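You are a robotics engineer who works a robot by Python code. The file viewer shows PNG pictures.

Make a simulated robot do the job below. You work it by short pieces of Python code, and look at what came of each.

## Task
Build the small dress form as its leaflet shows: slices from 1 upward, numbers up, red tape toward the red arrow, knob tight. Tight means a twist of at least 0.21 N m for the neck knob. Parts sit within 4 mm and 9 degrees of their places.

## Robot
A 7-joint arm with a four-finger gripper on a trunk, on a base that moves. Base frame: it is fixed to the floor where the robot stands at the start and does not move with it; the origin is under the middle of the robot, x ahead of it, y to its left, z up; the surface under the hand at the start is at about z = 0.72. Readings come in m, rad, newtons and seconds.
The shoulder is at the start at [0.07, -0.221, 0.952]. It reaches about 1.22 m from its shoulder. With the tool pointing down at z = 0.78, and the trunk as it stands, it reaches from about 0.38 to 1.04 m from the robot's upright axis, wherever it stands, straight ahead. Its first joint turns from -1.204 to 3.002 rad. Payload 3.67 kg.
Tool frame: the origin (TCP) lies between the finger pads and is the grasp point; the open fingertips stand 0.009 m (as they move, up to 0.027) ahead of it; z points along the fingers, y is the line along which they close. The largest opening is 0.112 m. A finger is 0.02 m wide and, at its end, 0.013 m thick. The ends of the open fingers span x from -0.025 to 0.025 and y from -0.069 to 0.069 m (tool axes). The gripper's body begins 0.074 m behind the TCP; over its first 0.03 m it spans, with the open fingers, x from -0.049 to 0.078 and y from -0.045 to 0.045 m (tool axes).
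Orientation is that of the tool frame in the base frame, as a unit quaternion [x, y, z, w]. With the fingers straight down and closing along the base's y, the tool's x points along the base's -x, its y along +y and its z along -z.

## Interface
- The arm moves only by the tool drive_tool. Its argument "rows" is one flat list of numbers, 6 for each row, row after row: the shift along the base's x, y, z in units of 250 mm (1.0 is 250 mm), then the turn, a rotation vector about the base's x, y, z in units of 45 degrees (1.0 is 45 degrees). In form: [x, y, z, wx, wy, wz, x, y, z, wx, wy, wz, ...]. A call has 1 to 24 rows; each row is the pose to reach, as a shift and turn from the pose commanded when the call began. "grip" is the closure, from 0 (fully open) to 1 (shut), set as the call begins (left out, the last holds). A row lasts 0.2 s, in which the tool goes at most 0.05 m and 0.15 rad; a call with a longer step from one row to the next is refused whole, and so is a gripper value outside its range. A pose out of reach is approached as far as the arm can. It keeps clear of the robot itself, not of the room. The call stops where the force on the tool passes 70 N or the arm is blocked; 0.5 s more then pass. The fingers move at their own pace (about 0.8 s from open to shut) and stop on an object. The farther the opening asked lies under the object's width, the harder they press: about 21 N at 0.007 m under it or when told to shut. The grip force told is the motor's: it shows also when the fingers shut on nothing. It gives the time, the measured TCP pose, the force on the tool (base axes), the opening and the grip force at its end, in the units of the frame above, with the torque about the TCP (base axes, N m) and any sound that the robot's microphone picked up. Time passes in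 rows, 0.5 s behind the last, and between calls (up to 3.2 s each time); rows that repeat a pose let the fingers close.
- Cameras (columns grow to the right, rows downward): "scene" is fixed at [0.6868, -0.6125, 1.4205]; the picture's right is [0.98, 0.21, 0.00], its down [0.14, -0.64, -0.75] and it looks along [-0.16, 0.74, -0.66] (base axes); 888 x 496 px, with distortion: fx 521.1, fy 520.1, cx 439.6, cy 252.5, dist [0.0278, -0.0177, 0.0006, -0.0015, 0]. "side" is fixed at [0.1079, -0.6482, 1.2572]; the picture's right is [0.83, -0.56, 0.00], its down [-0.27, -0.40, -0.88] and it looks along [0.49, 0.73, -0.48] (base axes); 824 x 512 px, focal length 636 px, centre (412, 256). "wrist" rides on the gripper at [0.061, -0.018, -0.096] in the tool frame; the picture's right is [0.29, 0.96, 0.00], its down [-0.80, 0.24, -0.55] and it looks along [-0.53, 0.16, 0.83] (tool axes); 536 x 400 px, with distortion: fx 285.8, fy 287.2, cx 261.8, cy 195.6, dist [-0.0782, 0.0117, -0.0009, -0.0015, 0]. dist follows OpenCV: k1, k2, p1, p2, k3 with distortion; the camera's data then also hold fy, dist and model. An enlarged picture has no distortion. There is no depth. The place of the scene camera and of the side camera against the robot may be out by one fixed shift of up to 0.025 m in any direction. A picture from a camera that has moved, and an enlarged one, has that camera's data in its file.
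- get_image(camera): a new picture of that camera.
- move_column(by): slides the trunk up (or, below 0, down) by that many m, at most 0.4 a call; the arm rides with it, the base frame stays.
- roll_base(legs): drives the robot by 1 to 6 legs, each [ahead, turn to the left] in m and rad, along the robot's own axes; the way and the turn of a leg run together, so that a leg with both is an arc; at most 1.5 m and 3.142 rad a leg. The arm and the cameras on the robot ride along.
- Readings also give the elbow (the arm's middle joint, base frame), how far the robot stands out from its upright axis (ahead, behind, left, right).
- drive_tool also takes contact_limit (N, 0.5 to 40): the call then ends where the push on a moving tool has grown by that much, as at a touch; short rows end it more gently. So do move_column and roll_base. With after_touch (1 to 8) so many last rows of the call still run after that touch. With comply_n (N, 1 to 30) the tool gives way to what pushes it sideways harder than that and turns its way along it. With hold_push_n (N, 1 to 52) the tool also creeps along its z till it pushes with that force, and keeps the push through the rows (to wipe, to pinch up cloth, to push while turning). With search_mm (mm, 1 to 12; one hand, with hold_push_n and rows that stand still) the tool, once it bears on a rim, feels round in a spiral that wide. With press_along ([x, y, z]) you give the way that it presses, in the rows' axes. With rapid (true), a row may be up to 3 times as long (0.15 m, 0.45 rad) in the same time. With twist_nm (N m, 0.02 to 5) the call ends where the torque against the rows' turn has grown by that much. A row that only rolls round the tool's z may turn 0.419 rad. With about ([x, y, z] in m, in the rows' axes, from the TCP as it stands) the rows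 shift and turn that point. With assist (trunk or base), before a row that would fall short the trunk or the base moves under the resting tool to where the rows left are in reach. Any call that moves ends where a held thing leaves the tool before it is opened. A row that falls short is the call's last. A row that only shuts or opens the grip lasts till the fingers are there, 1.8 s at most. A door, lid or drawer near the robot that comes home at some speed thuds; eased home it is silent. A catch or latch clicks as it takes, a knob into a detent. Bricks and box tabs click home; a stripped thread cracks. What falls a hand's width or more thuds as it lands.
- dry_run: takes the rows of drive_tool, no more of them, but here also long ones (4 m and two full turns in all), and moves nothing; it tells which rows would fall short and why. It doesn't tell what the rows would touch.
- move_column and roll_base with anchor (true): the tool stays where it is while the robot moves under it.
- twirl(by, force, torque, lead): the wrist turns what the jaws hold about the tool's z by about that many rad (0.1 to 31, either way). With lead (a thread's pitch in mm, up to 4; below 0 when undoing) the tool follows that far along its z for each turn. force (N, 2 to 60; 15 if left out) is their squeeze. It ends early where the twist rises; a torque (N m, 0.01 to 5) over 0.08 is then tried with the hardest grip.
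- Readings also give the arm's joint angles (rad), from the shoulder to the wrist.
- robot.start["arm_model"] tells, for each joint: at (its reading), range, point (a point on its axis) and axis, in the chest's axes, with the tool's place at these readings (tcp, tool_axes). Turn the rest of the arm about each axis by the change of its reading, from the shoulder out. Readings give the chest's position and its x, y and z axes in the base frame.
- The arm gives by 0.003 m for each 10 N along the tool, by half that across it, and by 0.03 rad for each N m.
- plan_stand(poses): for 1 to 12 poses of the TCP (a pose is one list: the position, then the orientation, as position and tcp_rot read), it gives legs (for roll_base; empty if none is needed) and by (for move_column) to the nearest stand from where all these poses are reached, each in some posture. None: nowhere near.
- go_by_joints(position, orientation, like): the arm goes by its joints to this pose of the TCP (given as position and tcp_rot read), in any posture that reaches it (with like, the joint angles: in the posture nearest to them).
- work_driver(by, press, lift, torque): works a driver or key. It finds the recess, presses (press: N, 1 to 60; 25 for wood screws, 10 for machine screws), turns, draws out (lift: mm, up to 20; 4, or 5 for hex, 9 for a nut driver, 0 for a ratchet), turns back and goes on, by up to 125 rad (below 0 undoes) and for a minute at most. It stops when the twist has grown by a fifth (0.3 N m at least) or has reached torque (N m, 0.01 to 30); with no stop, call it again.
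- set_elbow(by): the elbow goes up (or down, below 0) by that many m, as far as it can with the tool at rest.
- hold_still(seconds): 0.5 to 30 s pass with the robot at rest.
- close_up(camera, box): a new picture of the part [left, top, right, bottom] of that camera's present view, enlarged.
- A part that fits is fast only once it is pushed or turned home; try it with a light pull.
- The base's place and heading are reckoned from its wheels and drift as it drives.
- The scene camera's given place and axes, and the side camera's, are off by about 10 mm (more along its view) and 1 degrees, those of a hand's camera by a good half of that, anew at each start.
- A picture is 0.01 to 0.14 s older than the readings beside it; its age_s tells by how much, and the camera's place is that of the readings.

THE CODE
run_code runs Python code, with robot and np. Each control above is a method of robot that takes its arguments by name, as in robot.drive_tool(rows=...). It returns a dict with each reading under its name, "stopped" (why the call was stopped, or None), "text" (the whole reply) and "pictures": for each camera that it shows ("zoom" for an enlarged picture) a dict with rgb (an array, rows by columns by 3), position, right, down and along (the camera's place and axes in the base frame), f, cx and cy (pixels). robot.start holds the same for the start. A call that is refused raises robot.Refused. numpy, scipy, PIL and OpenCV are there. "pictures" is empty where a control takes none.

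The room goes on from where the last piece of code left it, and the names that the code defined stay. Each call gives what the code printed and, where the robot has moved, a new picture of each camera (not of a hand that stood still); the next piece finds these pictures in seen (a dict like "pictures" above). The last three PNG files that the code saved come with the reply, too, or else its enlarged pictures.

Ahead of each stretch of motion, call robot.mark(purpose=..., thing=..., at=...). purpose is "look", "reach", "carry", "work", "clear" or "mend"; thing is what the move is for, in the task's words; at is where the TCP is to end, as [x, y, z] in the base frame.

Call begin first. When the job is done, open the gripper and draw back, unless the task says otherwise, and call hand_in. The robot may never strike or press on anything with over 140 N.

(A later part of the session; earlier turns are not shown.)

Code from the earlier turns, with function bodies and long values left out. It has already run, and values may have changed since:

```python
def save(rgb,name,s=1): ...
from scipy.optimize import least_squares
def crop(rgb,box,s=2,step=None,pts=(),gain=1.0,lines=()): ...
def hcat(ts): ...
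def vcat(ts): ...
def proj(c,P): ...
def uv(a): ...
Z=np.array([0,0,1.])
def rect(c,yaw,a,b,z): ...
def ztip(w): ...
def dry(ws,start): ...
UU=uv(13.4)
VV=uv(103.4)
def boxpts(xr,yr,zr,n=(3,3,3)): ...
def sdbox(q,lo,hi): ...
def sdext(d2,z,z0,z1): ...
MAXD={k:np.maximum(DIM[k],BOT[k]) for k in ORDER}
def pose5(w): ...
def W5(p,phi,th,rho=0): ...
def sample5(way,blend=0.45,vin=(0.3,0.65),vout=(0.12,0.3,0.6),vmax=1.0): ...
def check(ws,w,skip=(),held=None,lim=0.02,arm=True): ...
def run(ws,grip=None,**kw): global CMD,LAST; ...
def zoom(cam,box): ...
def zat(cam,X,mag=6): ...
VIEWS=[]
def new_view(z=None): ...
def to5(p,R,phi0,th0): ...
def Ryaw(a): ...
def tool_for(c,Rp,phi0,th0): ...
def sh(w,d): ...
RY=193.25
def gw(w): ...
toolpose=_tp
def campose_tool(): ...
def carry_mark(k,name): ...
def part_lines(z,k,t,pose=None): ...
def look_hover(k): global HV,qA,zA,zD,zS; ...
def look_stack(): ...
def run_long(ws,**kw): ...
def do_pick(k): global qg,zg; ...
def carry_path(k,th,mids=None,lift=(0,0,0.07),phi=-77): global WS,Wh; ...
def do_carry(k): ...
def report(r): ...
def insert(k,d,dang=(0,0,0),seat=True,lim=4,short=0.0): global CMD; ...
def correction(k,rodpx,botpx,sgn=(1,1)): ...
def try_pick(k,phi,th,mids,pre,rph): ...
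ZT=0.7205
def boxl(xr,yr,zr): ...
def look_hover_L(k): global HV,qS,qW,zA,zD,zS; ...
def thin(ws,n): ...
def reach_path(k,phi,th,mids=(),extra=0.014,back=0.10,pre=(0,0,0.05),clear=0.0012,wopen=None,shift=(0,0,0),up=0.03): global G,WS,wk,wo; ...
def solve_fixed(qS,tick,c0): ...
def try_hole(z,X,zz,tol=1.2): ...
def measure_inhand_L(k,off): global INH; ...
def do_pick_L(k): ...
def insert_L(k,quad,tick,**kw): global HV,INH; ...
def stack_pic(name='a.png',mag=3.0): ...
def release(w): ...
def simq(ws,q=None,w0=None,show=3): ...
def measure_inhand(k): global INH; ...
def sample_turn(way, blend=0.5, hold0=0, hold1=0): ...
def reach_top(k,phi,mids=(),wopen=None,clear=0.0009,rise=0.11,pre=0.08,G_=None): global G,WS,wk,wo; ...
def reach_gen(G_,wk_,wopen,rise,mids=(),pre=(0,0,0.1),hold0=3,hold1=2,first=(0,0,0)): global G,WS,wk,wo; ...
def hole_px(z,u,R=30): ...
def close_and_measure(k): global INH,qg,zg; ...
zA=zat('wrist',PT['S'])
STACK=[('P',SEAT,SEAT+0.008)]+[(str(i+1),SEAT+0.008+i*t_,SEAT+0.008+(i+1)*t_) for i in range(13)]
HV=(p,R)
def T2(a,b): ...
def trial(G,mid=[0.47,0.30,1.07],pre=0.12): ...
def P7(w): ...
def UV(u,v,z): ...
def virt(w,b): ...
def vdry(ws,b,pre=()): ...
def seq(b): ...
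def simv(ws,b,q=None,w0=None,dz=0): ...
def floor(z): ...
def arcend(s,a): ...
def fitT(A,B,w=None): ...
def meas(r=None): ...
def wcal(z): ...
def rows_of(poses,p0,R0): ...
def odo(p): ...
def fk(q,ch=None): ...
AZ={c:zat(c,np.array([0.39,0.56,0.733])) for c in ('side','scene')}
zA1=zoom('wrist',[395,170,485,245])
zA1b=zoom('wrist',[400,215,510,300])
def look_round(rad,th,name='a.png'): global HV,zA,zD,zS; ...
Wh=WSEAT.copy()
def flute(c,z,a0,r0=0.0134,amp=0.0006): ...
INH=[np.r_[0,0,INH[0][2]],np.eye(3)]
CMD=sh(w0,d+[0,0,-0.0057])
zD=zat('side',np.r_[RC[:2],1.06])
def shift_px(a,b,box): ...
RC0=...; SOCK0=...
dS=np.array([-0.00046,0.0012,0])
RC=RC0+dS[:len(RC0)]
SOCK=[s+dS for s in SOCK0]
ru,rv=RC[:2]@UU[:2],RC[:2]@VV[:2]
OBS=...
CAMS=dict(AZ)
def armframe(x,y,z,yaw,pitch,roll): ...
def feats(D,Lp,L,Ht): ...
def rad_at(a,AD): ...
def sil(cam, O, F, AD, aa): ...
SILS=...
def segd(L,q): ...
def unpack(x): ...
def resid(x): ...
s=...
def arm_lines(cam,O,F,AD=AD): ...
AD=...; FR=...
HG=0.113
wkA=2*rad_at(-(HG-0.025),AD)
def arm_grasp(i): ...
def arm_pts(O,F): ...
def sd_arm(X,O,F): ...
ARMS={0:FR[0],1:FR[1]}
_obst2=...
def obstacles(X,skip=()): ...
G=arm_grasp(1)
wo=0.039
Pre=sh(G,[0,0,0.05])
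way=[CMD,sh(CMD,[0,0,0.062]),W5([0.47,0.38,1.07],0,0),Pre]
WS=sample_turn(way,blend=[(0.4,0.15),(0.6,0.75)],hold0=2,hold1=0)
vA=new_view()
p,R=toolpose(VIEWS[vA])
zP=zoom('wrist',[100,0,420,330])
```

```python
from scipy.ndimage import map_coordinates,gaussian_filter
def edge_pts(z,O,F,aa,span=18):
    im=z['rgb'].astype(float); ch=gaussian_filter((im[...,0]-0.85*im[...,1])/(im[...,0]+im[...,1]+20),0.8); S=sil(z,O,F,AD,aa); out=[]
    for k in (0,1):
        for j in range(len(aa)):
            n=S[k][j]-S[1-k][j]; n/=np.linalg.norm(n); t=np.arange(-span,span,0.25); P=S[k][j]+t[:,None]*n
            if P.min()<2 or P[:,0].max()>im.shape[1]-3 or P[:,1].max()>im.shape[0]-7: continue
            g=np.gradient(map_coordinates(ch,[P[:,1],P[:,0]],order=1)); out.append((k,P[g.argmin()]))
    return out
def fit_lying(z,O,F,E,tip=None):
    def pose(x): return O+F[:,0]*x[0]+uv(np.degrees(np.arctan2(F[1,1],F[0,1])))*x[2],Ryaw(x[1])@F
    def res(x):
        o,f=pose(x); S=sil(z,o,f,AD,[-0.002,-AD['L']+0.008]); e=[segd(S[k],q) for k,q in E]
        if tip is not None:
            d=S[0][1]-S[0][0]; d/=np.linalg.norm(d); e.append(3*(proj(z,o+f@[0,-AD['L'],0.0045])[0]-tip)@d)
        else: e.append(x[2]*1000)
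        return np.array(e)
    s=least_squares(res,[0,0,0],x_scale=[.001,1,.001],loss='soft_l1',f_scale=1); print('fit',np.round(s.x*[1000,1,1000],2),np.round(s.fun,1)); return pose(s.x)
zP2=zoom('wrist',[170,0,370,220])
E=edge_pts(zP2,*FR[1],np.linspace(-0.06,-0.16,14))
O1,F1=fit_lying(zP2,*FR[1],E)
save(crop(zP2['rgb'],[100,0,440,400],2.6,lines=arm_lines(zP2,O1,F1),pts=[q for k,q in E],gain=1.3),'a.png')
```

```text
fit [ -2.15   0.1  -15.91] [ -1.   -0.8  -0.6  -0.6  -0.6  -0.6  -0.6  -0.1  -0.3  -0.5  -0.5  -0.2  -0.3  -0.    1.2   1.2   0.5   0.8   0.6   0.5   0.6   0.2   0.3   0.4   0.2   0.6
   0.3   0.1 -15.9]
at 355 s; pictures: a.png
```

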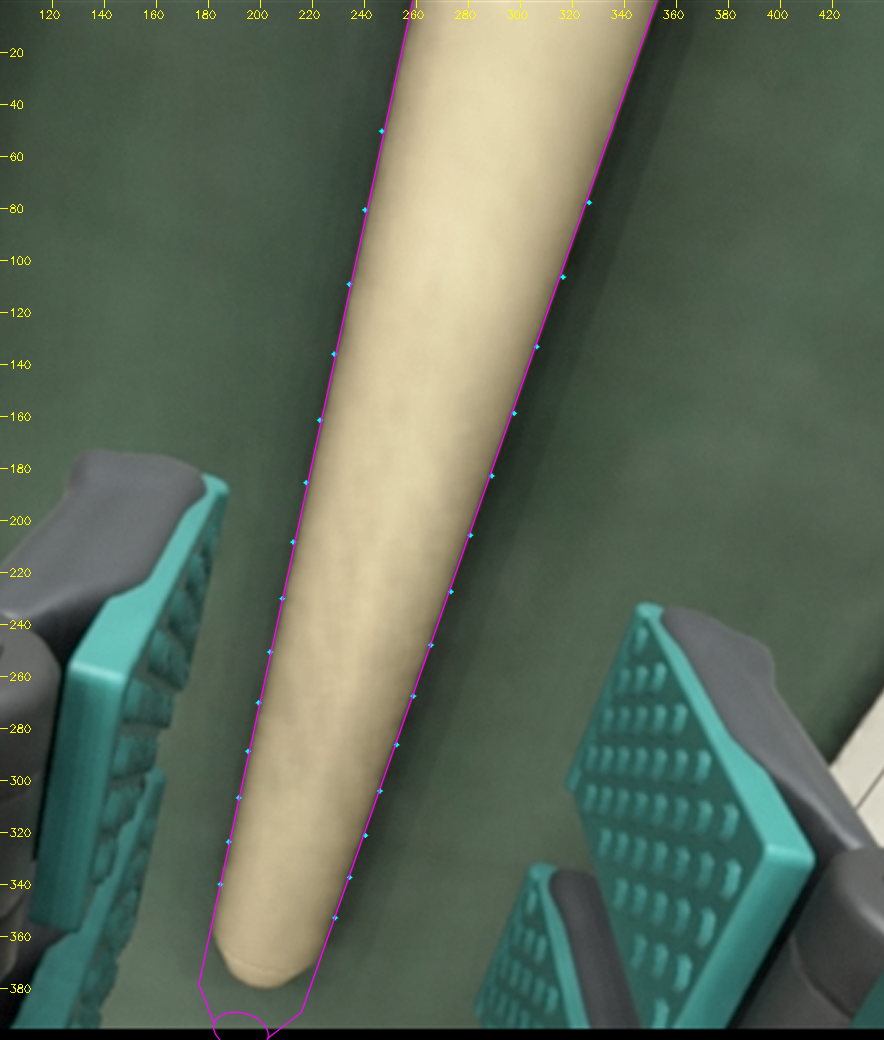

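```python
O1=FR[1][0]+FR[1][1][:,0]*(-0.0021)-FR[1][1][:,1]*0.0008; F1=Ryaw(0.1)@FR[1][1]
FR[1]=(O1,F1); ARMS[1]=FR[1]
FR[0]=(FR[0][0]-FR[0][1][:,0]*0.002-FR[0][1][:,1]*0.0008,FR[0][1]); ARMS[0]=FR[0]
G=arm_grasp(1); G[:3]-=0.6*(p-CMD[:3]); print(G)
r=run(sample5([CMD,G],vin=(0.3,0.6),vout=(0.1,0.3)))
r=run([G],grip=gw(0.008))
vG=new_view(); p,R=toolpose(VIEWS[vG]); print(np.round((p-CMD[:3])*1000,1),np.round(to5(p,R,CMD[3],0)[3:]-CMD[3:],2))
zG=zoom('wrist',[140,0,400,300])
zS=zat('scene',O1-0.04*F1[:,1]); 
save(hcat([crop(zG['rgb'],[100,0,440,400],2.4,lines=arm_lines(zG,O1,F1),gain=1.3),crop(zS['rgb'],[320,100,560,400],3.2,lines=arm_lines(zS,O1,F1),gain=1.3)]),'a.png')
```

```text
[  0.4342   0.5065   0.7475 -72.4399   0.       0.    ]
t 355.8 stop None dpos [-0.4  1.   0.6] drot 0.3 F [0.7, 1.0, 0.2] w 0.0389 gf 0.1 q [ 1.9  0.1  1.1  1.4  2.   1.2 -0.2] ch 0.952
t 356.6 stop None dpos [-0.1  1.1  0.4] drot 0.3 F [0.9, -1.0, 0.2] w 0.0204 gf 20.9 q [ 1.9  0.1  1.1  1.4  2.   1.2 -0.2] ch 0.952
[0.5 0.4 1.1] [-0.18  0.08  0.09]
at 357 s; pictures: scene, wrist, side, a.png
```

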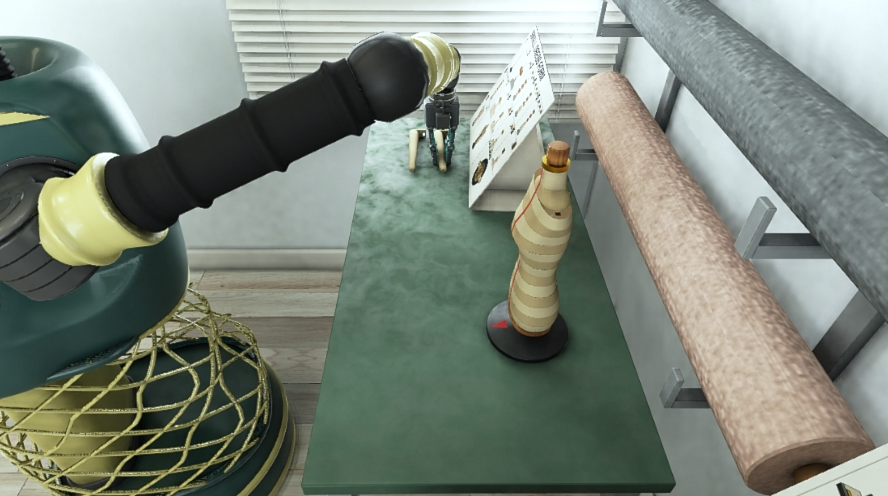

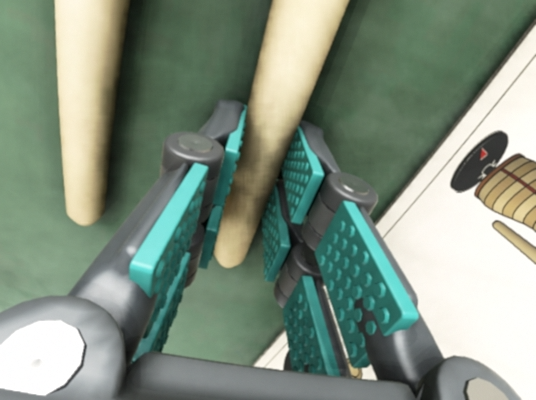

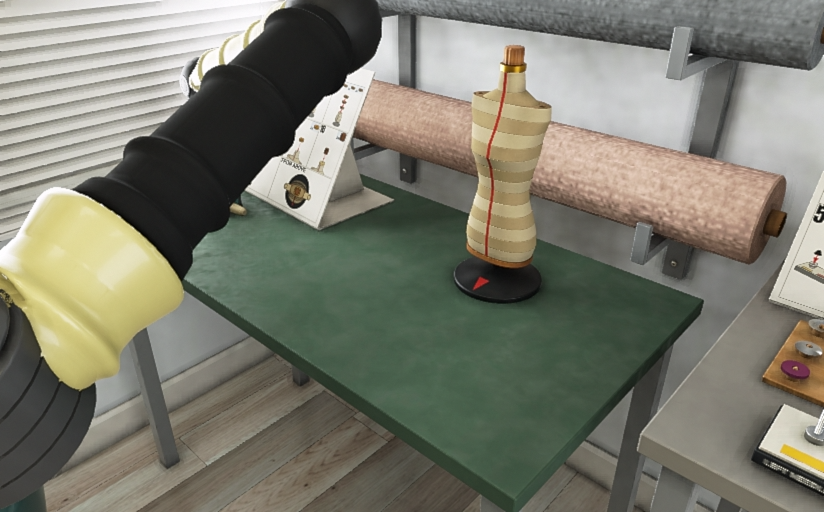

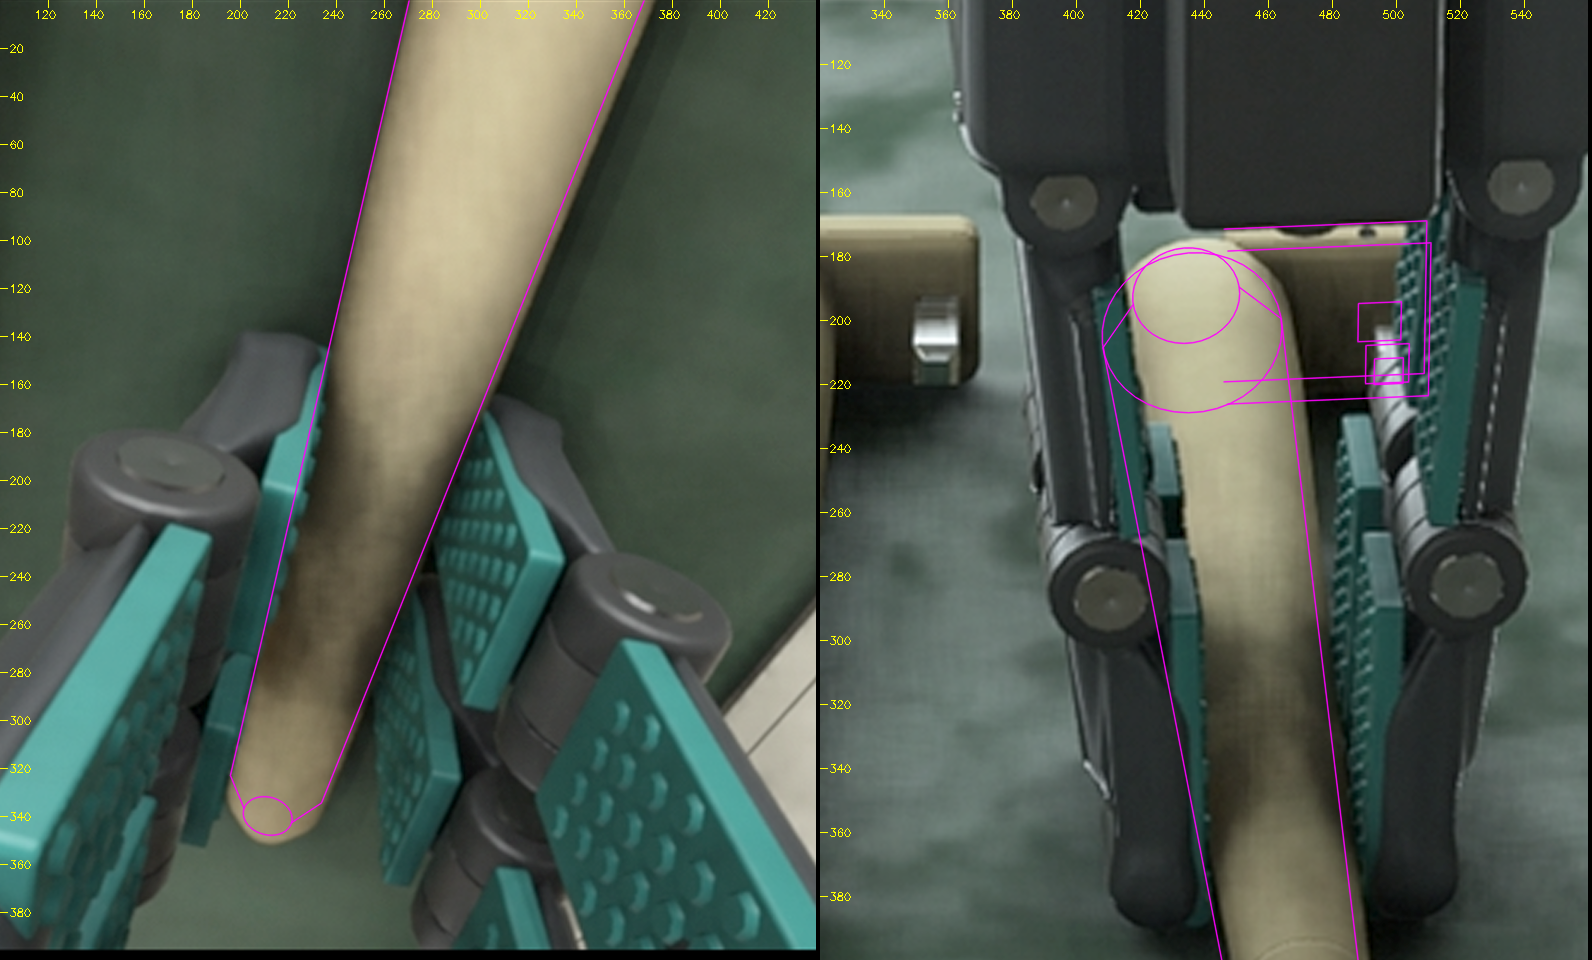

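```python
def inhand(i):
    global INH,HELD
    O,F=FR[i]; o=R.T@(O-p); f=R.T@F; o[1]-=(o-f[:,1]*(HG-0.025))[1]; INH=[o,f]; HELD=arm_pts(o,f); print(np.round(o*1000,1)); print(np.round(f,3))
inhand(1); ARMS.pop(1,None)
def arm_target(k,up=0.0,out=0.0):
    e=uv(RY-90)*(1 if k==0 else -1); F=np.array([-e,Z,np.cross(-e,Z)]).T
    return SOCK[k]+e*(AD['D']+out)+Z*up,F
def plan_side():
    global Wh,WS,Wseat
    Wseat=tool_for(*arm_target(0),-166.6,90); Wh=tool_for(*arm_target(0,AD['Lp']+0.006,0.003),-166.6,90); print(Wseat,Wh)
    way=[CMD,sh(CMD,[0,0,0.08]),W5(UV(0.50,0.16,0.92),0,0),sh(Wh,0.07*VV-0.02*UU+0.006*Z),Wh]
    WS=sample_turn(way,blend=[(0.5,0.3),0.5,(0.5,0.6)],hold0=2,hold1=2)
    m=check(WS,0.0204,held=HELD,lim=0.08); simq(WS,show=2); print(dry(list(WS)+[Wseat],pose5(CMD))[:300]); return m
plan_side(); print(np.round(WS[-7:],3))
check(list(WS)+[sh(Wh,-0.003*VV),Wseat],0.0204,lim=0.02);
```

```text
[112.5  -0.3  16.4]
[[ 0.003  1.    -0.024]
 [ 1.    -0.003 -0.003]
 [-0.003 -0.024 -1.   ]]
[   0.6637    0.0714    0.8987 -166.5728   88.6264   -0.1788] [   0.6631    0.0743    0.9196 -166.5728   88.6264   -0.1788]
rows 21 | table 1mm(held@0.2), stack 10 5mm(finger@21.0), stack 13 6mm(held@21.0), stack 12 6mm(held@21.0), stack 9 7mm(finger@21.0), stack S 8mm(held@21.0), stack 8 12mm(finger@21.0), stack 11 12mm(knuckle@21.0), stack 7 15mm(finger@21.0), stack 6 18mm(finger@21.0), arm0 19mm(held@1.0), stack 5 26mm(held@21.0), stack 4 27mm(held@21.0), stack N 29mm(held@21.0), stack W 33mm(held@21.0), leaflet 33mm(finger@0.2), stack 3 35mm(held@21.0), rod 40mm(held@21.0), stack K 40mm(held@21.0), stack 2 49mm(held@21.0), stack 1 66mm(held@21.0) | q [2.18 1.08 0.79 2.31 0.05 1.47 1.92]
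2 [ 2.   0.1  1.1  1.4  2.1  1.2 -0.2] 0.000 [0.45 0.05 1.14]
4 [ 2.   0.3  1.1  1.6  2.1  1.1 -0. ] 0.000 [ 0.47 -0.02  1.17]
6 [2.1 0.4 1.1 1.8 1.9 0.9 0.3] 0.000 [ 0.48 -0.12  1.2 ]
8 [2.3 0.6 1.  2.  1.7 0.7 0.7] 0.000 [ 0.47 -0.21  1.23]
10 [2.4 0.7 0.9 2.2 1.3 0.7 1.1] 0.000 [ 0.46 -0.28  1.23]
12 [2.4 0.8 0.9 2.3 0.9 0.9 1.5] 0.000 [ 0.47 -0.35  1.19]
14 [2.3 0.9 0.9 2.4 0.6 1.1 1.7] 0.000 [ 0.47 -0.38  1.16]
16 [2.2 1.  0.9 2.4 0.3 1.3 1.9] 0.000 [ 0.48 -0.39  1.13]
18 [2.2 1.  0.8 2.3 0.1 1.5 1.9] 0.000 [ 0.49 -0.39  1.11]
20 [2.2 1.1 0.8 2.3 0.1 1.5 1.9] 0.000 [ 0.48 -0.42  1.09]
every row is in reach
[[   0.57     0.18     0.924 -147.626   70.788   -0.143]
 [   0.595    0.159    0.924 -153.641   76.451   -0.154]
 [   0.618    0.137    0.924 -159.656   82.114   -0.166]
 [   0.64     0.113    0.923 -164.468   86.644   -0.175]
 [   0.654    0.091    0.921 -166.573   88.626   -0.179]
 [   0.661    0.079    0.92  -166.573   88.626   -0.179]
 [   0.663    0.074    0.92  -166.573   88.626   -0.179]]
rows 23 | stack 10 2mm(finger@22.0), table 3mm(finger@0.2), stack 9 4mm(finger@23.0), stack 8 8mm(finger@22.8), stack 5 10mm(finger@23.0), stack 11 11mm(knuckle@22.0), stack 7 12mm(finger@23.0), stack 6 14mm(finger@23.0) | q [2.15 1.08 0.78 2.31 0.01 1.48 1.94]
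at 357 s; pictures: scene, wrist, side
```

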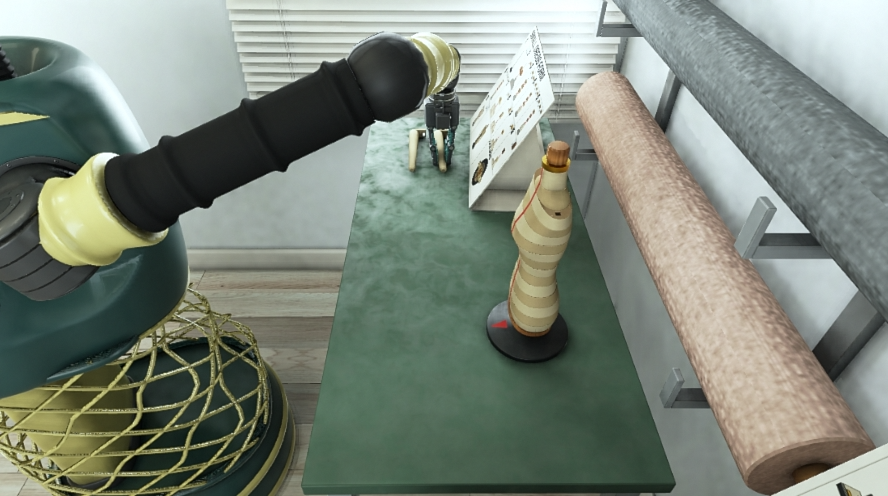

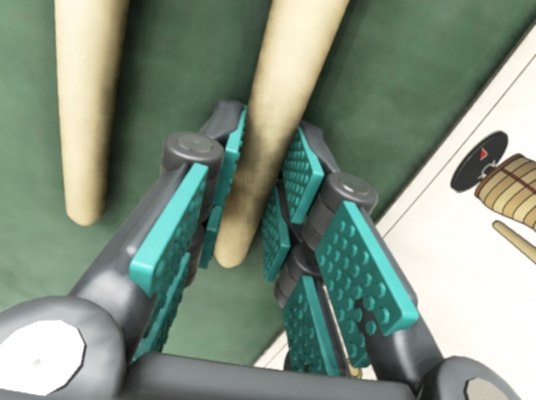

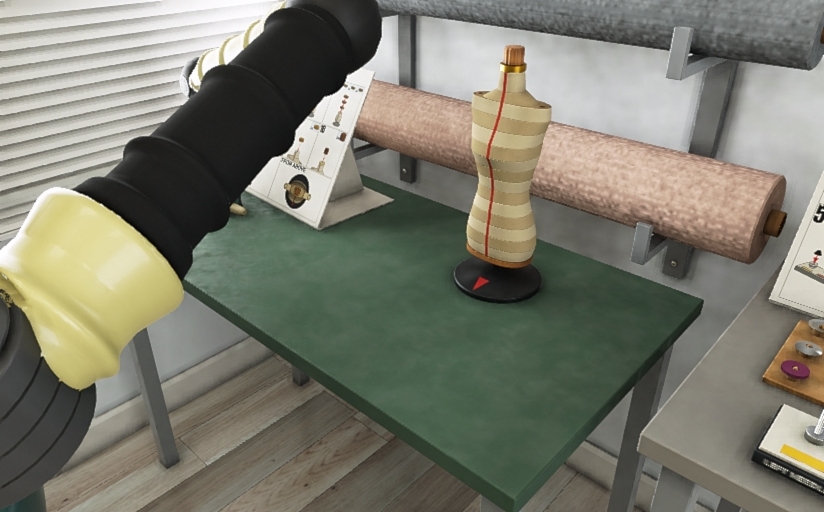

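```python
Wh=tool_for(*arm_target(0,AD['Lp']+0.006,0.006),-166.6,90)
way=[CMD,sh(CMD,[0,0,0.08]),W5(UV(0.50,0.16,0.92),0,0),sh(Wh,0.07*VV-0.02*UU+0.006*Z),Wh]
WS=sample_turn(way,blend=[(0.5,0.3),0.5,(0.5,0.6)],hold0=2,hold1=2)
check(WS,0.0204,held=HELD,lim=0.015)
robot.mark(purpose='carry',thing='arm',at=odo(Wseat))
r=run_long(WS)
def look_arm(k,mag=6):
    global zD,zS,zA,HV,PO,PF
    p,R=campose_tool(); HV=(p,R); PO,PF=p+R@INH[0],R@INH[1]; tip=PO+PF@[AD['D'],-AD['Lp'],0]; e=tip-SOCK[k]
    print('cam-cmd',np.round((p-CMD[:3])*1000,1),np.round(to5(p,R,CMD[3],CMD[4])[3:]-CMD[3:],2),'peg-socket uvz',np.round(np.array([e@UU,e@VV,e[2]])*1000,1))
    zD=zat('side',SOCK[k]+[0,0,-0.005],mag); zS=zat('scene',SOCK[k]+[0,0,-0.005],mag); zA=zoom('wrist',[0,0,536,400])
    L=lambda z:arm_lines(z,PO,PF)+[(proj(z,rect(SOCK[k],RY,0.0033,0.0033,1.0108)),(0,255,0))]
    def cr(z,s,l): u=proj(z,SOCK[k]+(1 if k==0 else -1)*0.012*VV)[0]; return crop(z['rgb'],[u[0]-120,u[1]-150,u[0]+120,u[1]+80],s,gain=1.4,lines=L(z) if l else ())
    save(vcat([hcat([cr(zD,3,l),cr(zS,3,l)]) for l in (0,1)]),'a.png')
look_arm(0)
```

```text
rows 21 | table 1mm(held@0.2), stack 13 6mm(held@21.0), stack 10 8mm(finger@21.0), stack 12 9mm(held@21.0), stack 9 10mm(finger@21.0), stack S 11mm(held@21.0), stack 11 14mm(knuckle@21.0), stack 8 15mm(finger@21.0) | q [2.18 1.07 0.79 2.31 0.06 1.48 1.93]
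t 361.3 stop None dpos [-1.3  0.2  0.9] drot 0.2 F [-0.4, -0.1, -0.9] w 0.0204 gf 20.9 q [2.2 1.  0.7 2.3 0.1 1.5 2. ] ch 0.952
cam-cmd [-1.  -0.6  0.8] [ 0.13 -0.21 -0.05] peg-socket uvz [-0.6  5.6  6.7]
at 361 s; pictures: scene, wrist, side, a.png
```

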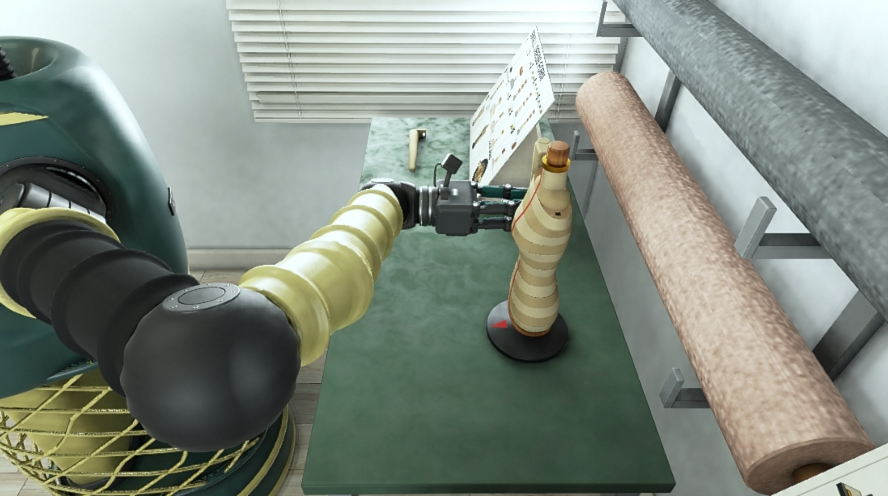

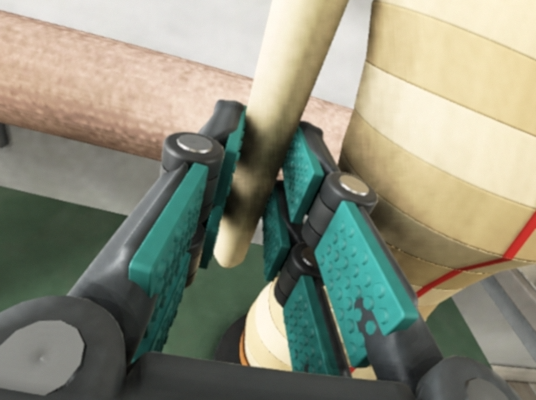

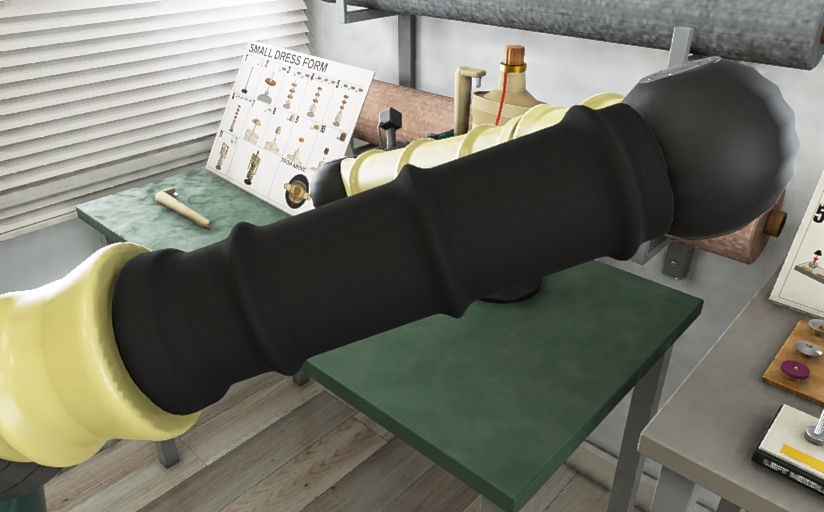

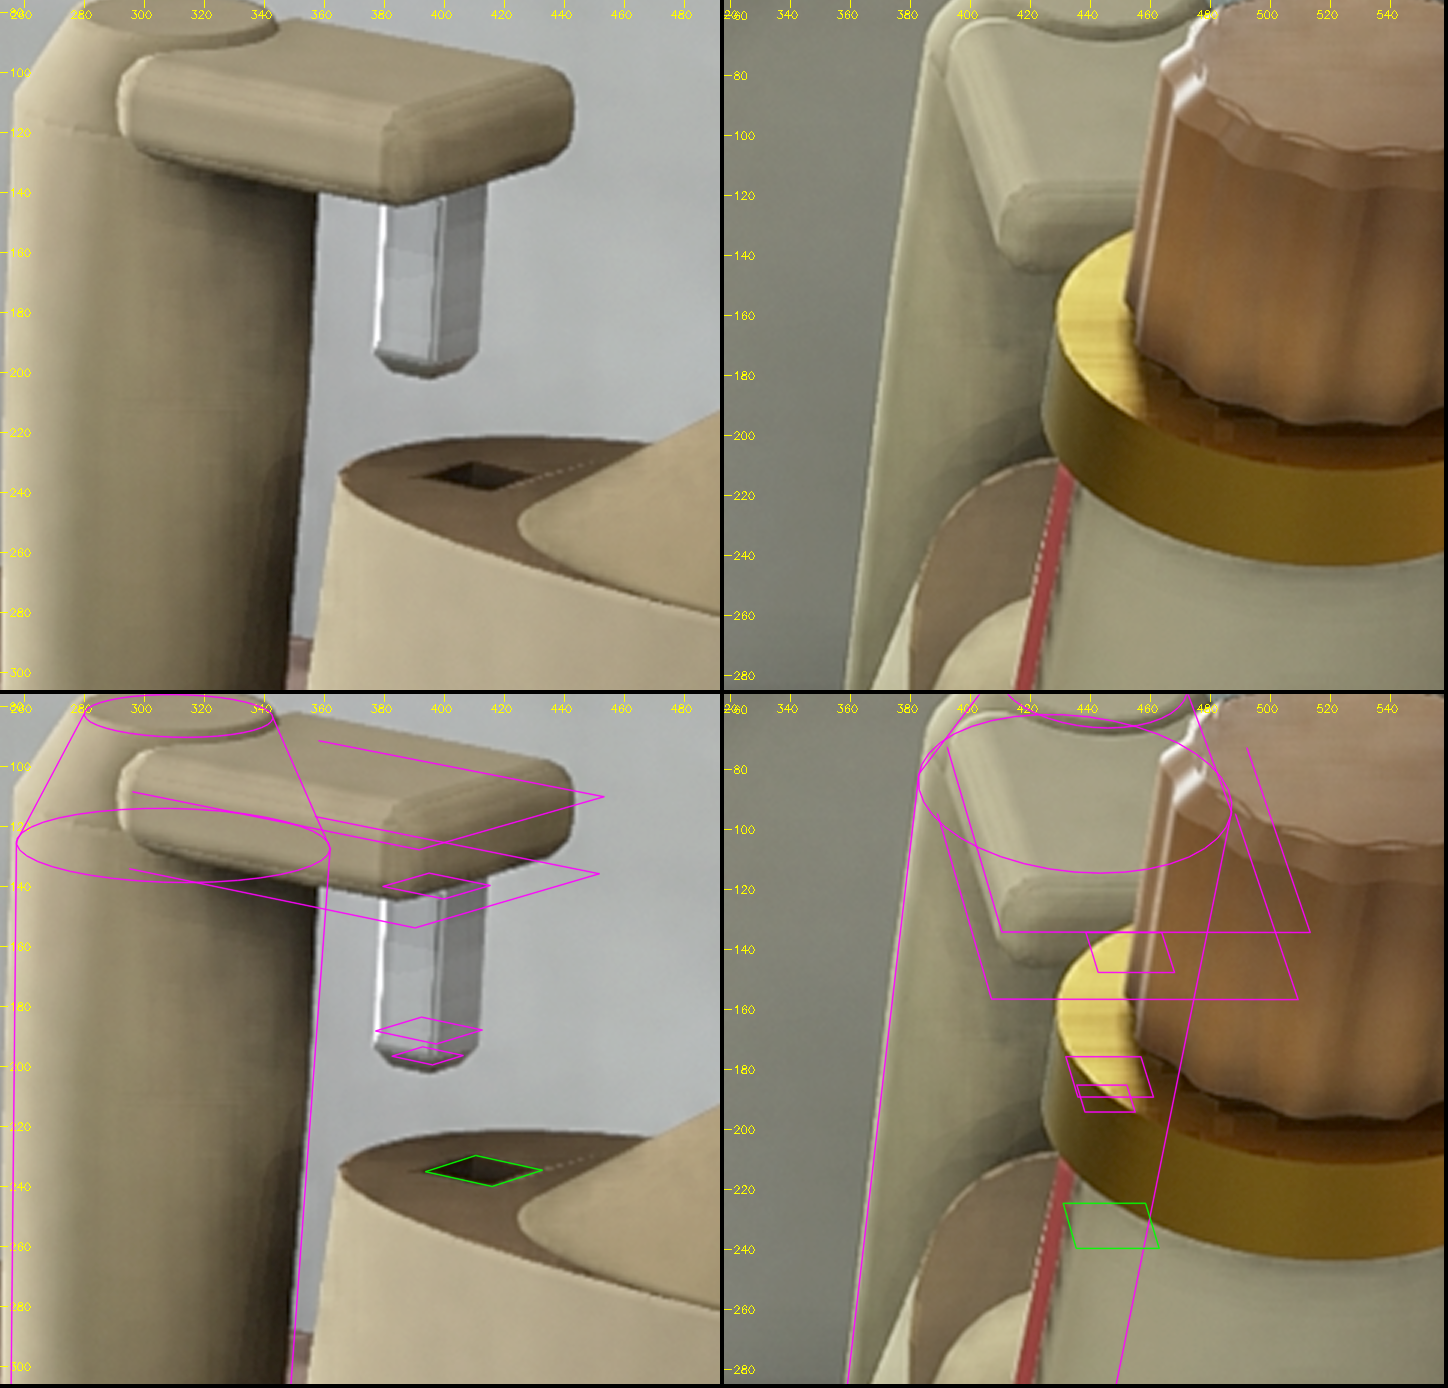

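```python
if AD['Lp']<0.016:
    INH[0]=INH[0]+INH[1][:,1]*0.0019; FR[0]=(FR[0][0]+FR[0][1][:,1]*0.0019,FR[0][1]); ARMS[0]=FR[0]
    AD.update(Lp=0.0172,L=0.1737,Ht=0.0062,r1=0.0124); HG=0.115; HELD=arm_pts(*INH)
    SOCK[0]=SOCK[0]+0.0004*(-0.6*UU+0.8*VV)
d=0.0004*UU-0.00525*VV; w0=CMD.copy()
ws=[sh(w0,0.5*d-0.0008*Z),sh(w0,0.95*d-0.002*Z)]+[sh(w0,d-s*Z) for s in (0.0035,0.005,0.0065,0.008,0.010,0.013,0.016,0.0185,0.0203,0.0215,0.0223)]
r=run(ws,contact_limit=3); print(r['text'])
look_arm(0)
```

```text
t 364.2 stop None dpos [ 0.4 -0.9  0.5] drot 0.1 F [-0.2, -0.8, 1.8] w 0.0204 gf 21.0 q [2.2 1.  0.7 2.3 0.  1.5 2. ] ch 0.952
time_s: 364.2
position: [0.664, 0.0839, 0.8978]
tcp_rot: [0.71, 0.087, 0.693, -0.087]
force: [-0.2, -0.8, 1.8]
torque: [-0.02, -0.05, -0.01]
width: 0.0204
gripper_force: 21.0
joint angles: [2.213, 1.045, 0.703, 2.313, 0.024, 1.48, 1.991]
elbow: [0.4797, -0.4094, 1.0986]
joints allow a turn about the tool's z of: [1.222, -3.665]
trunk travel left (down, up): [-0.4, 0.44]
robot x, y, heading: [-0.1511, -0.049, 0.604]
stands out: [0.776, 0.28, 0.3, 0.753]
chest position: [-0.1509, -0.0446, 0.952]
chest axes: [[0.822, 0.5695, 0.0], [-0.5695, 0.822, 0.0005], [0.0003, -0.0004, 1.0]]
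cam-cmd [ 1.4 -0.5  1.4] [0.13 0.1  0.01] peg-socket uvz [  1.8  -0.3 -15.2]
at 364 s; pictures: scene, wrist, side, a.png
```

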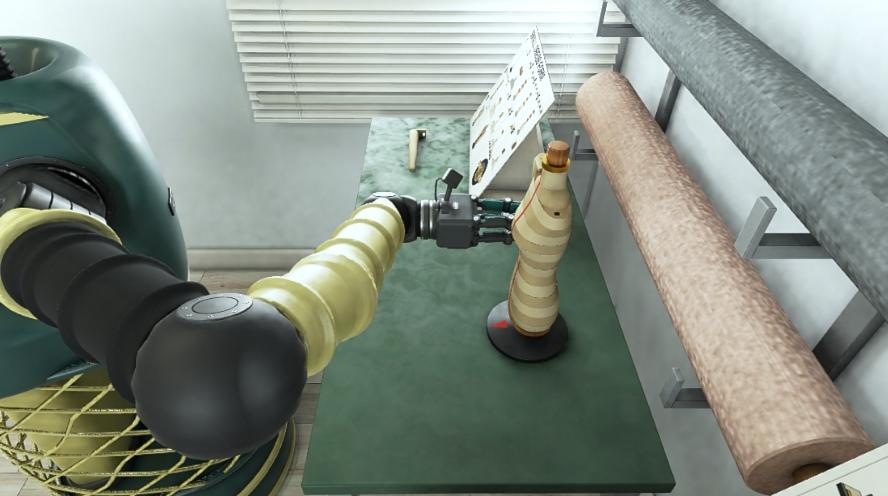

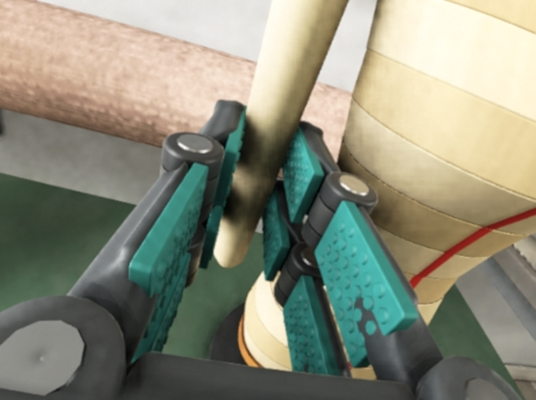

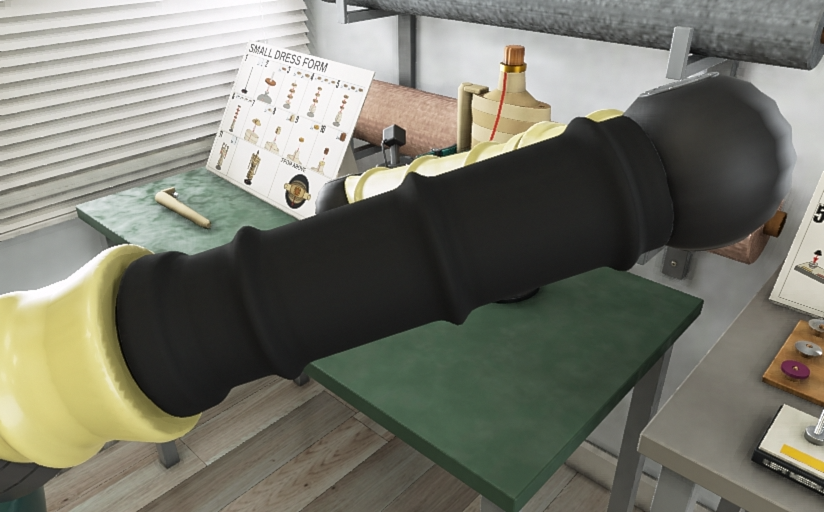

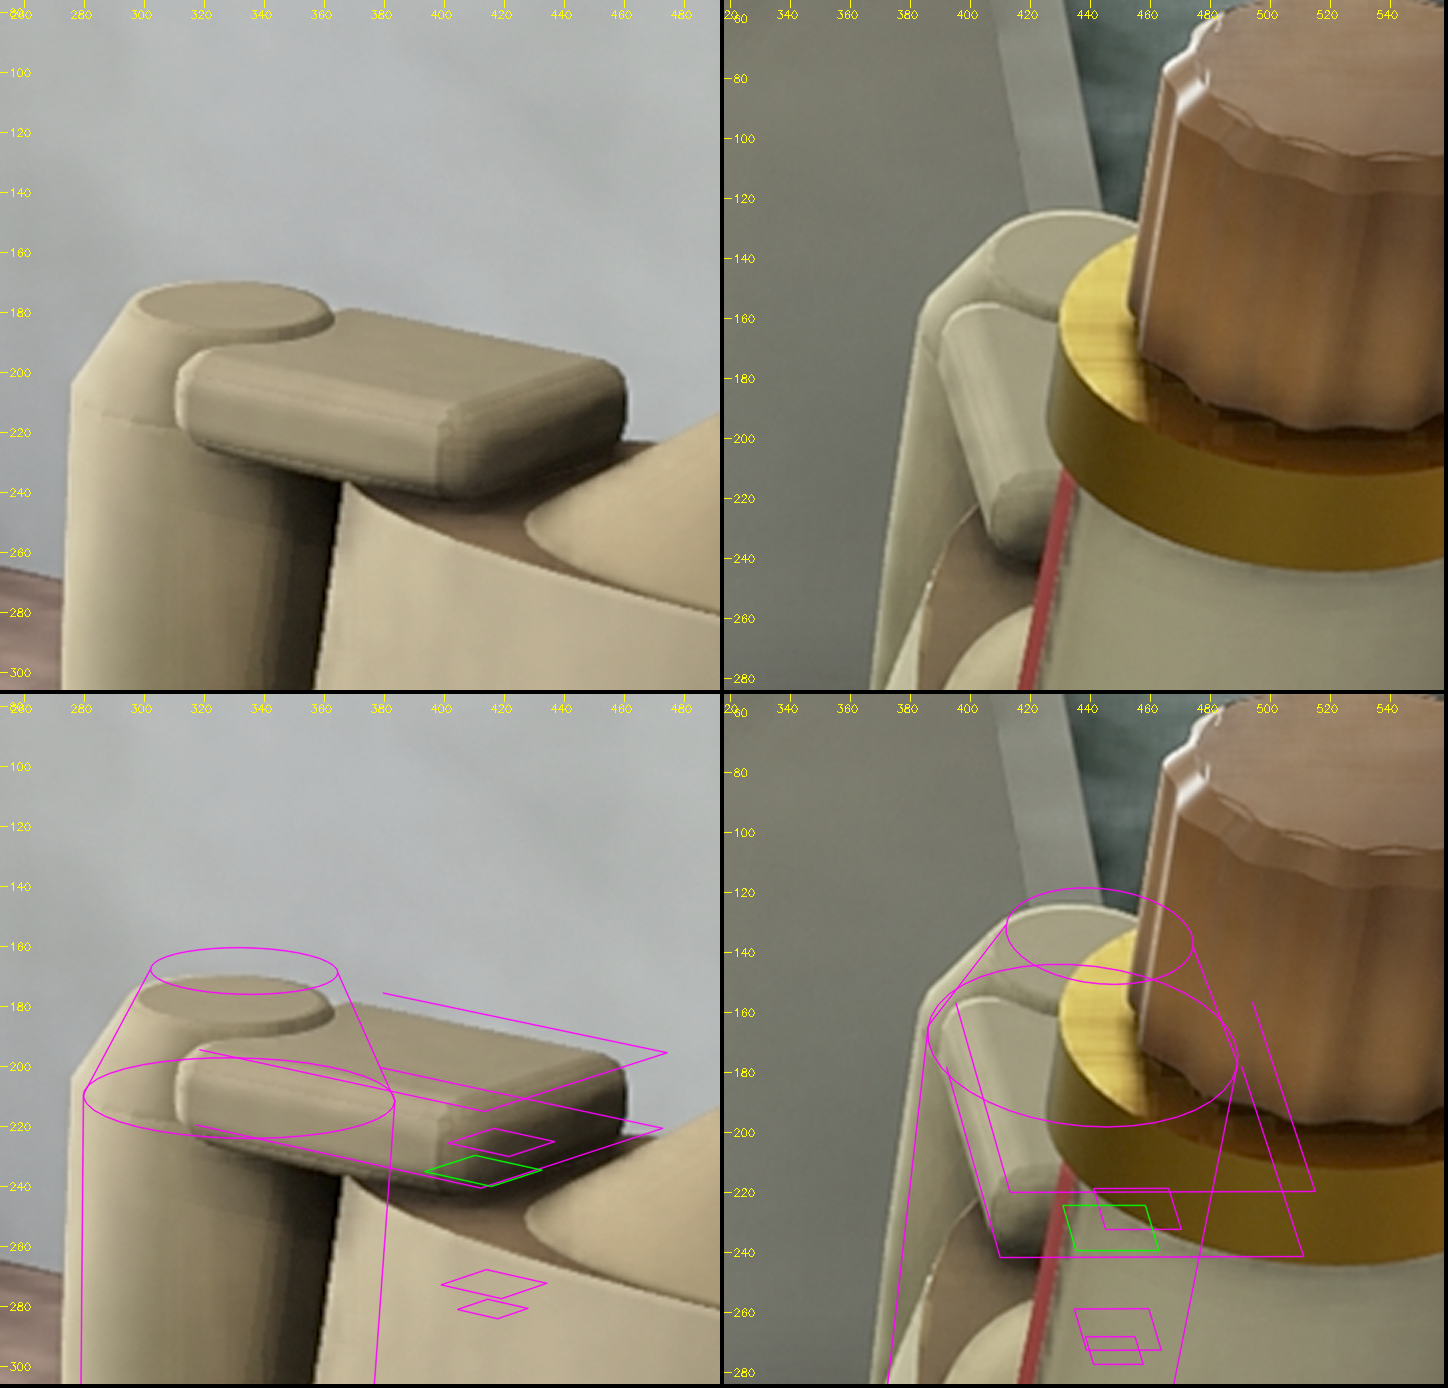

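```python
WSIDE=CMD.copy(); INHS=[INH[0].copy(),INH[1].copy()]; zG1=zoom('wrist',[140,0,400,300])
ARMS[1]=arm_target(0)
wo=0.028; wkT=0.025
O,F=arm_target(0); GT=W5(O+0.011*VV+Z*(-0.012+ztip(wkT)),-256.7,0); Pre=sh(GT,[0,0,0.032]); print(GT)
way=[CMD,sh(CMD,-0.06*UU+0.004*VV),W5(UV(ru-0.085,rv+0.10,1.09),0,0),sh(Pre,[0,0,0.035]),Pre]
WS=sample_turn(way,blend=[(0.5,0.25),(0.4,0.5),(0.5,0.7)],hold0=2,hold1=1)
check(WS,wo,lim=0.04); simq(WS,show=2); print(dry(list(WS)+[GT],pose5(CMD))[:300]); print(np.round(WS,3))
_c=CMD.copy(); CMD=Pre.copy(); check([GT],0.040,lim=0.04,arm=False); check([GT],0.025,lim=0.04,arm=False); CMD=_c
```

```text
[   0.6795    0.0867    1.0254 -256.7       0.        0.    ]
rows 20 | stack 9 1mm(finger@0.2), arm1 3mm(finger@1.2), stack 8 5mm(finger@0.2), stack 5 6mm(finger@0.2), stack 7 9mm(finger@0.2), stack 6 11mm(finger@0.2), stack 10 15mm(knuckle@0.2), stack 13 21mm(finger@20.0), stack 4 21mm(finger@0.5), stack S 24mm(finger@20.0), stack 11 24mm(finger@5.5), stack 12 36mm(finger@6.5), stack 3 39mm(finger@2.2) | q [2.4  0.81 0.96 1.51 2.1  1.66 2.48]
2 [2.2 1.  0.7 2.4 0.  1.5 2. ] 0.000 [ 0.48 -0.42  1.1 ]
4 [2.2 1.  0.8 2.4 0.3 1.7 2. ] 0.000 [ 0.48 -0.39  1.12]
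6 [2.3 0.9 0.9 2.3 0.8 1.8 2. ] 0.000 [ 0.48 -0.37  1.16]
8 [2.3 0.9 1.  2.2 1.1 1.8 2. ] 0.000 [ 0.47 -0.34  1.19]
10 [2.4 0.8 1.  2.  1.4 1.9 2.1] 0.000 [ 0.46 -0.33  1.22]
12 [2.4 0.8 1.  1.9 1.7 1.9 2.2] 0.000 [ 0.45 -0.32  1.24]
14 [2.4 0.7 1.  1.7 1.9 1.9 2.2] 0.000 [ 0.44 -0.31  1.25]
16 [2.4 0.7 1.  1.5 2.  1.8 2.3] 0.000 [ 0.45 -0.31  1.24]
18 [2.4 0.8 1.  1.5 2.1 1.7 2.5] 0.000 [ 0.45 -0.33  1.22]
20 [2.4 0.8 1.  1.5 2.1 1.7 2.5] 0.000 [ 0.45 -0.33  1.22]
every row is in reach
[[   0.657    0.071    0.897 -166.573   88.626   -0.179]
 [   0.645    0.069    0.897 -166.573   88.626   -0.179]
 [   0.626    0.066    0.898 -169.452   85.795   -0.173]
 [   0.611    0.064    0.909 -175.211   80.132   -0.162]
 [   0.604    0.065    0.927 -180.97    74.469   -0.15 ]
 [   0.602    0.066    0.945 -186.729   68.806   -0.139]
 [   0.601    0.068    0.964 -192.488   63.143   -0.127]
 [   0.6      0.069    0.982 -198.247   57.48    -0.116]
 [   0.599    0.071    1.001 -204.006   51.817   -0.105]
 [   0.598    0.072    1.02  -209.765   46.154   -0.093]
 [   0.598    0.074    1.039 -215.524   40.491   -0.082]
 [   0.601    0.076    1.057 -221.283   34.828   -0.07 ]
 [   0.607    0.078    1.074 -227.042   29.165   -0.059]
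 [   0.621    0.08     1.087 -232.8     23.502   -0.047]
 [   0.639    0.083    1.091 -238.559   17.839   -0.036]
 [   0.657    0.084    1.09  -244.318   12.176   -0.025]
 [   0.674    0.086    1.082 -250.077    6.512   -0.013]
 [   0.679    0.087    1.069 -254.684    1.982   -0.004]
 [   0.679    0.087    1.06  -256.7      0.       0.   ]
 [   0.679    0.087    1.057 -256.7      0.       0.   ]]
rows 1 | arm1 8mm(finger@0.5), stack 12 9mm(finger@1.0), stack 13 10mm(finger@0.8), stack S 26mm(finger@0.2), stack 11 26mm(finger@1.0), stack K 38mm(camera@1.0) | q 
rows 1 | arm1 0mm(finger@0.5), stack 13 4mm(finger@0.8), stack 12 7mm(finger@1.0), stack S 23mm(finger@0.2), stack 11 25mm(finger@1.0), stack K 38mm(camera@1.0) | q
at 364 s; pictures: scene, wrist, side, 717_zoom.png
```

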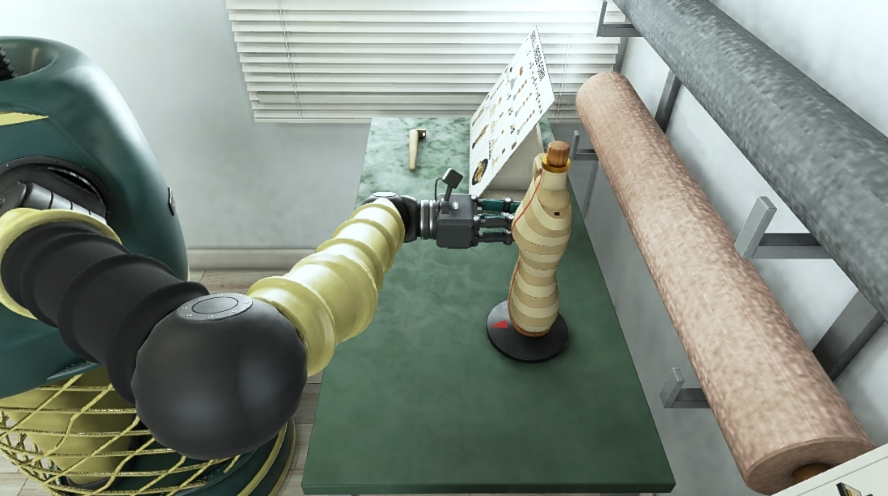

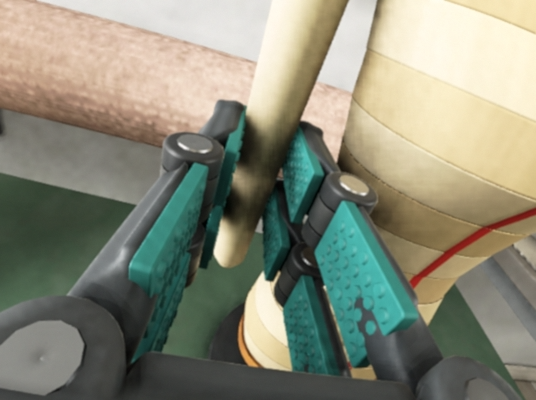

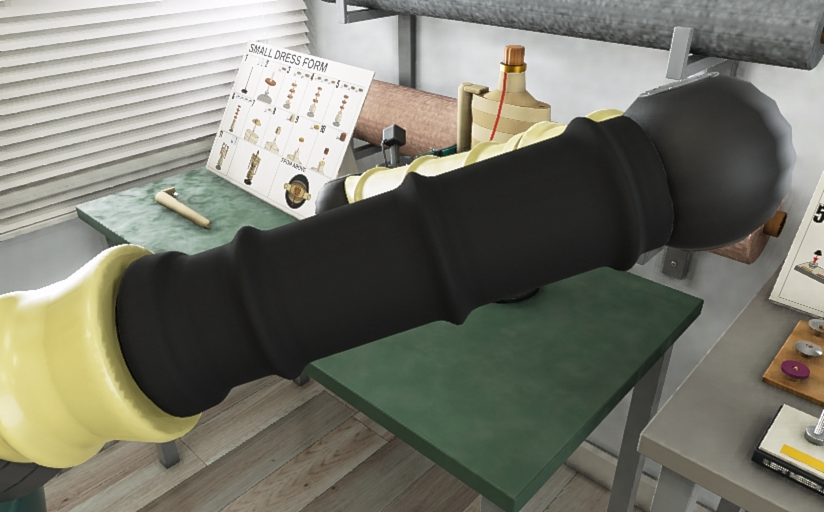

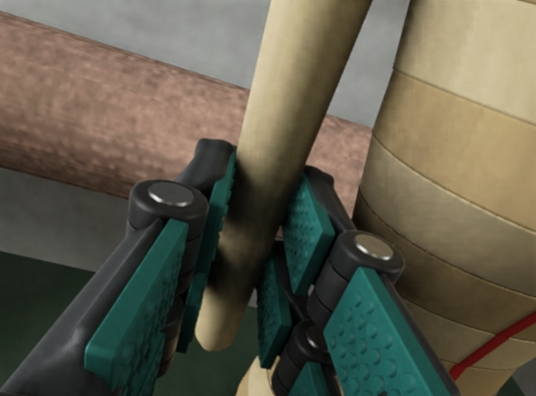

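```python
wo=0.027
robot.mark(purpose='clear',thing='arm',at=odo(CMD))
r=run([CMD],grip=gw(wo)); print(r['text'][-200:])
zG2=zoom('wrist',[140,0,400,300]); zD2=zat('side',SOCK[0]+[0,0,-0.005])
save(vcat([hcat([zG1['rgb'],zG2['rgb']]),hcat([crop(z['rgb'],[250,140,500,330],2.15,gain=1.3) for z in (zD,zD2)])]),'a.png',1.4)
```

```text
t 364.9 stop None dpos [ 0.1 -1.   0.3] drot 0.2 F [-0.4, 0.4, -0.1] w 0.0271 gf 0.0 q [2.2 1.  0.7 2.3 0.  1.5 2. ] ch 0.952
ading: [-0.1511, -0.049, 0.604]
stands out: [0.778, 0.28, 0.3, 0.754]
chest position: [-0.1508, -0.0447, 0.952]
chest axes: [[0.822, 0.5694, -0.0001], [-0.5694, 0.822, 0.0006], [0.0004, -0.0004, 1.0]]
at 365 s; pictures: scene, wrist, side, a.png
```

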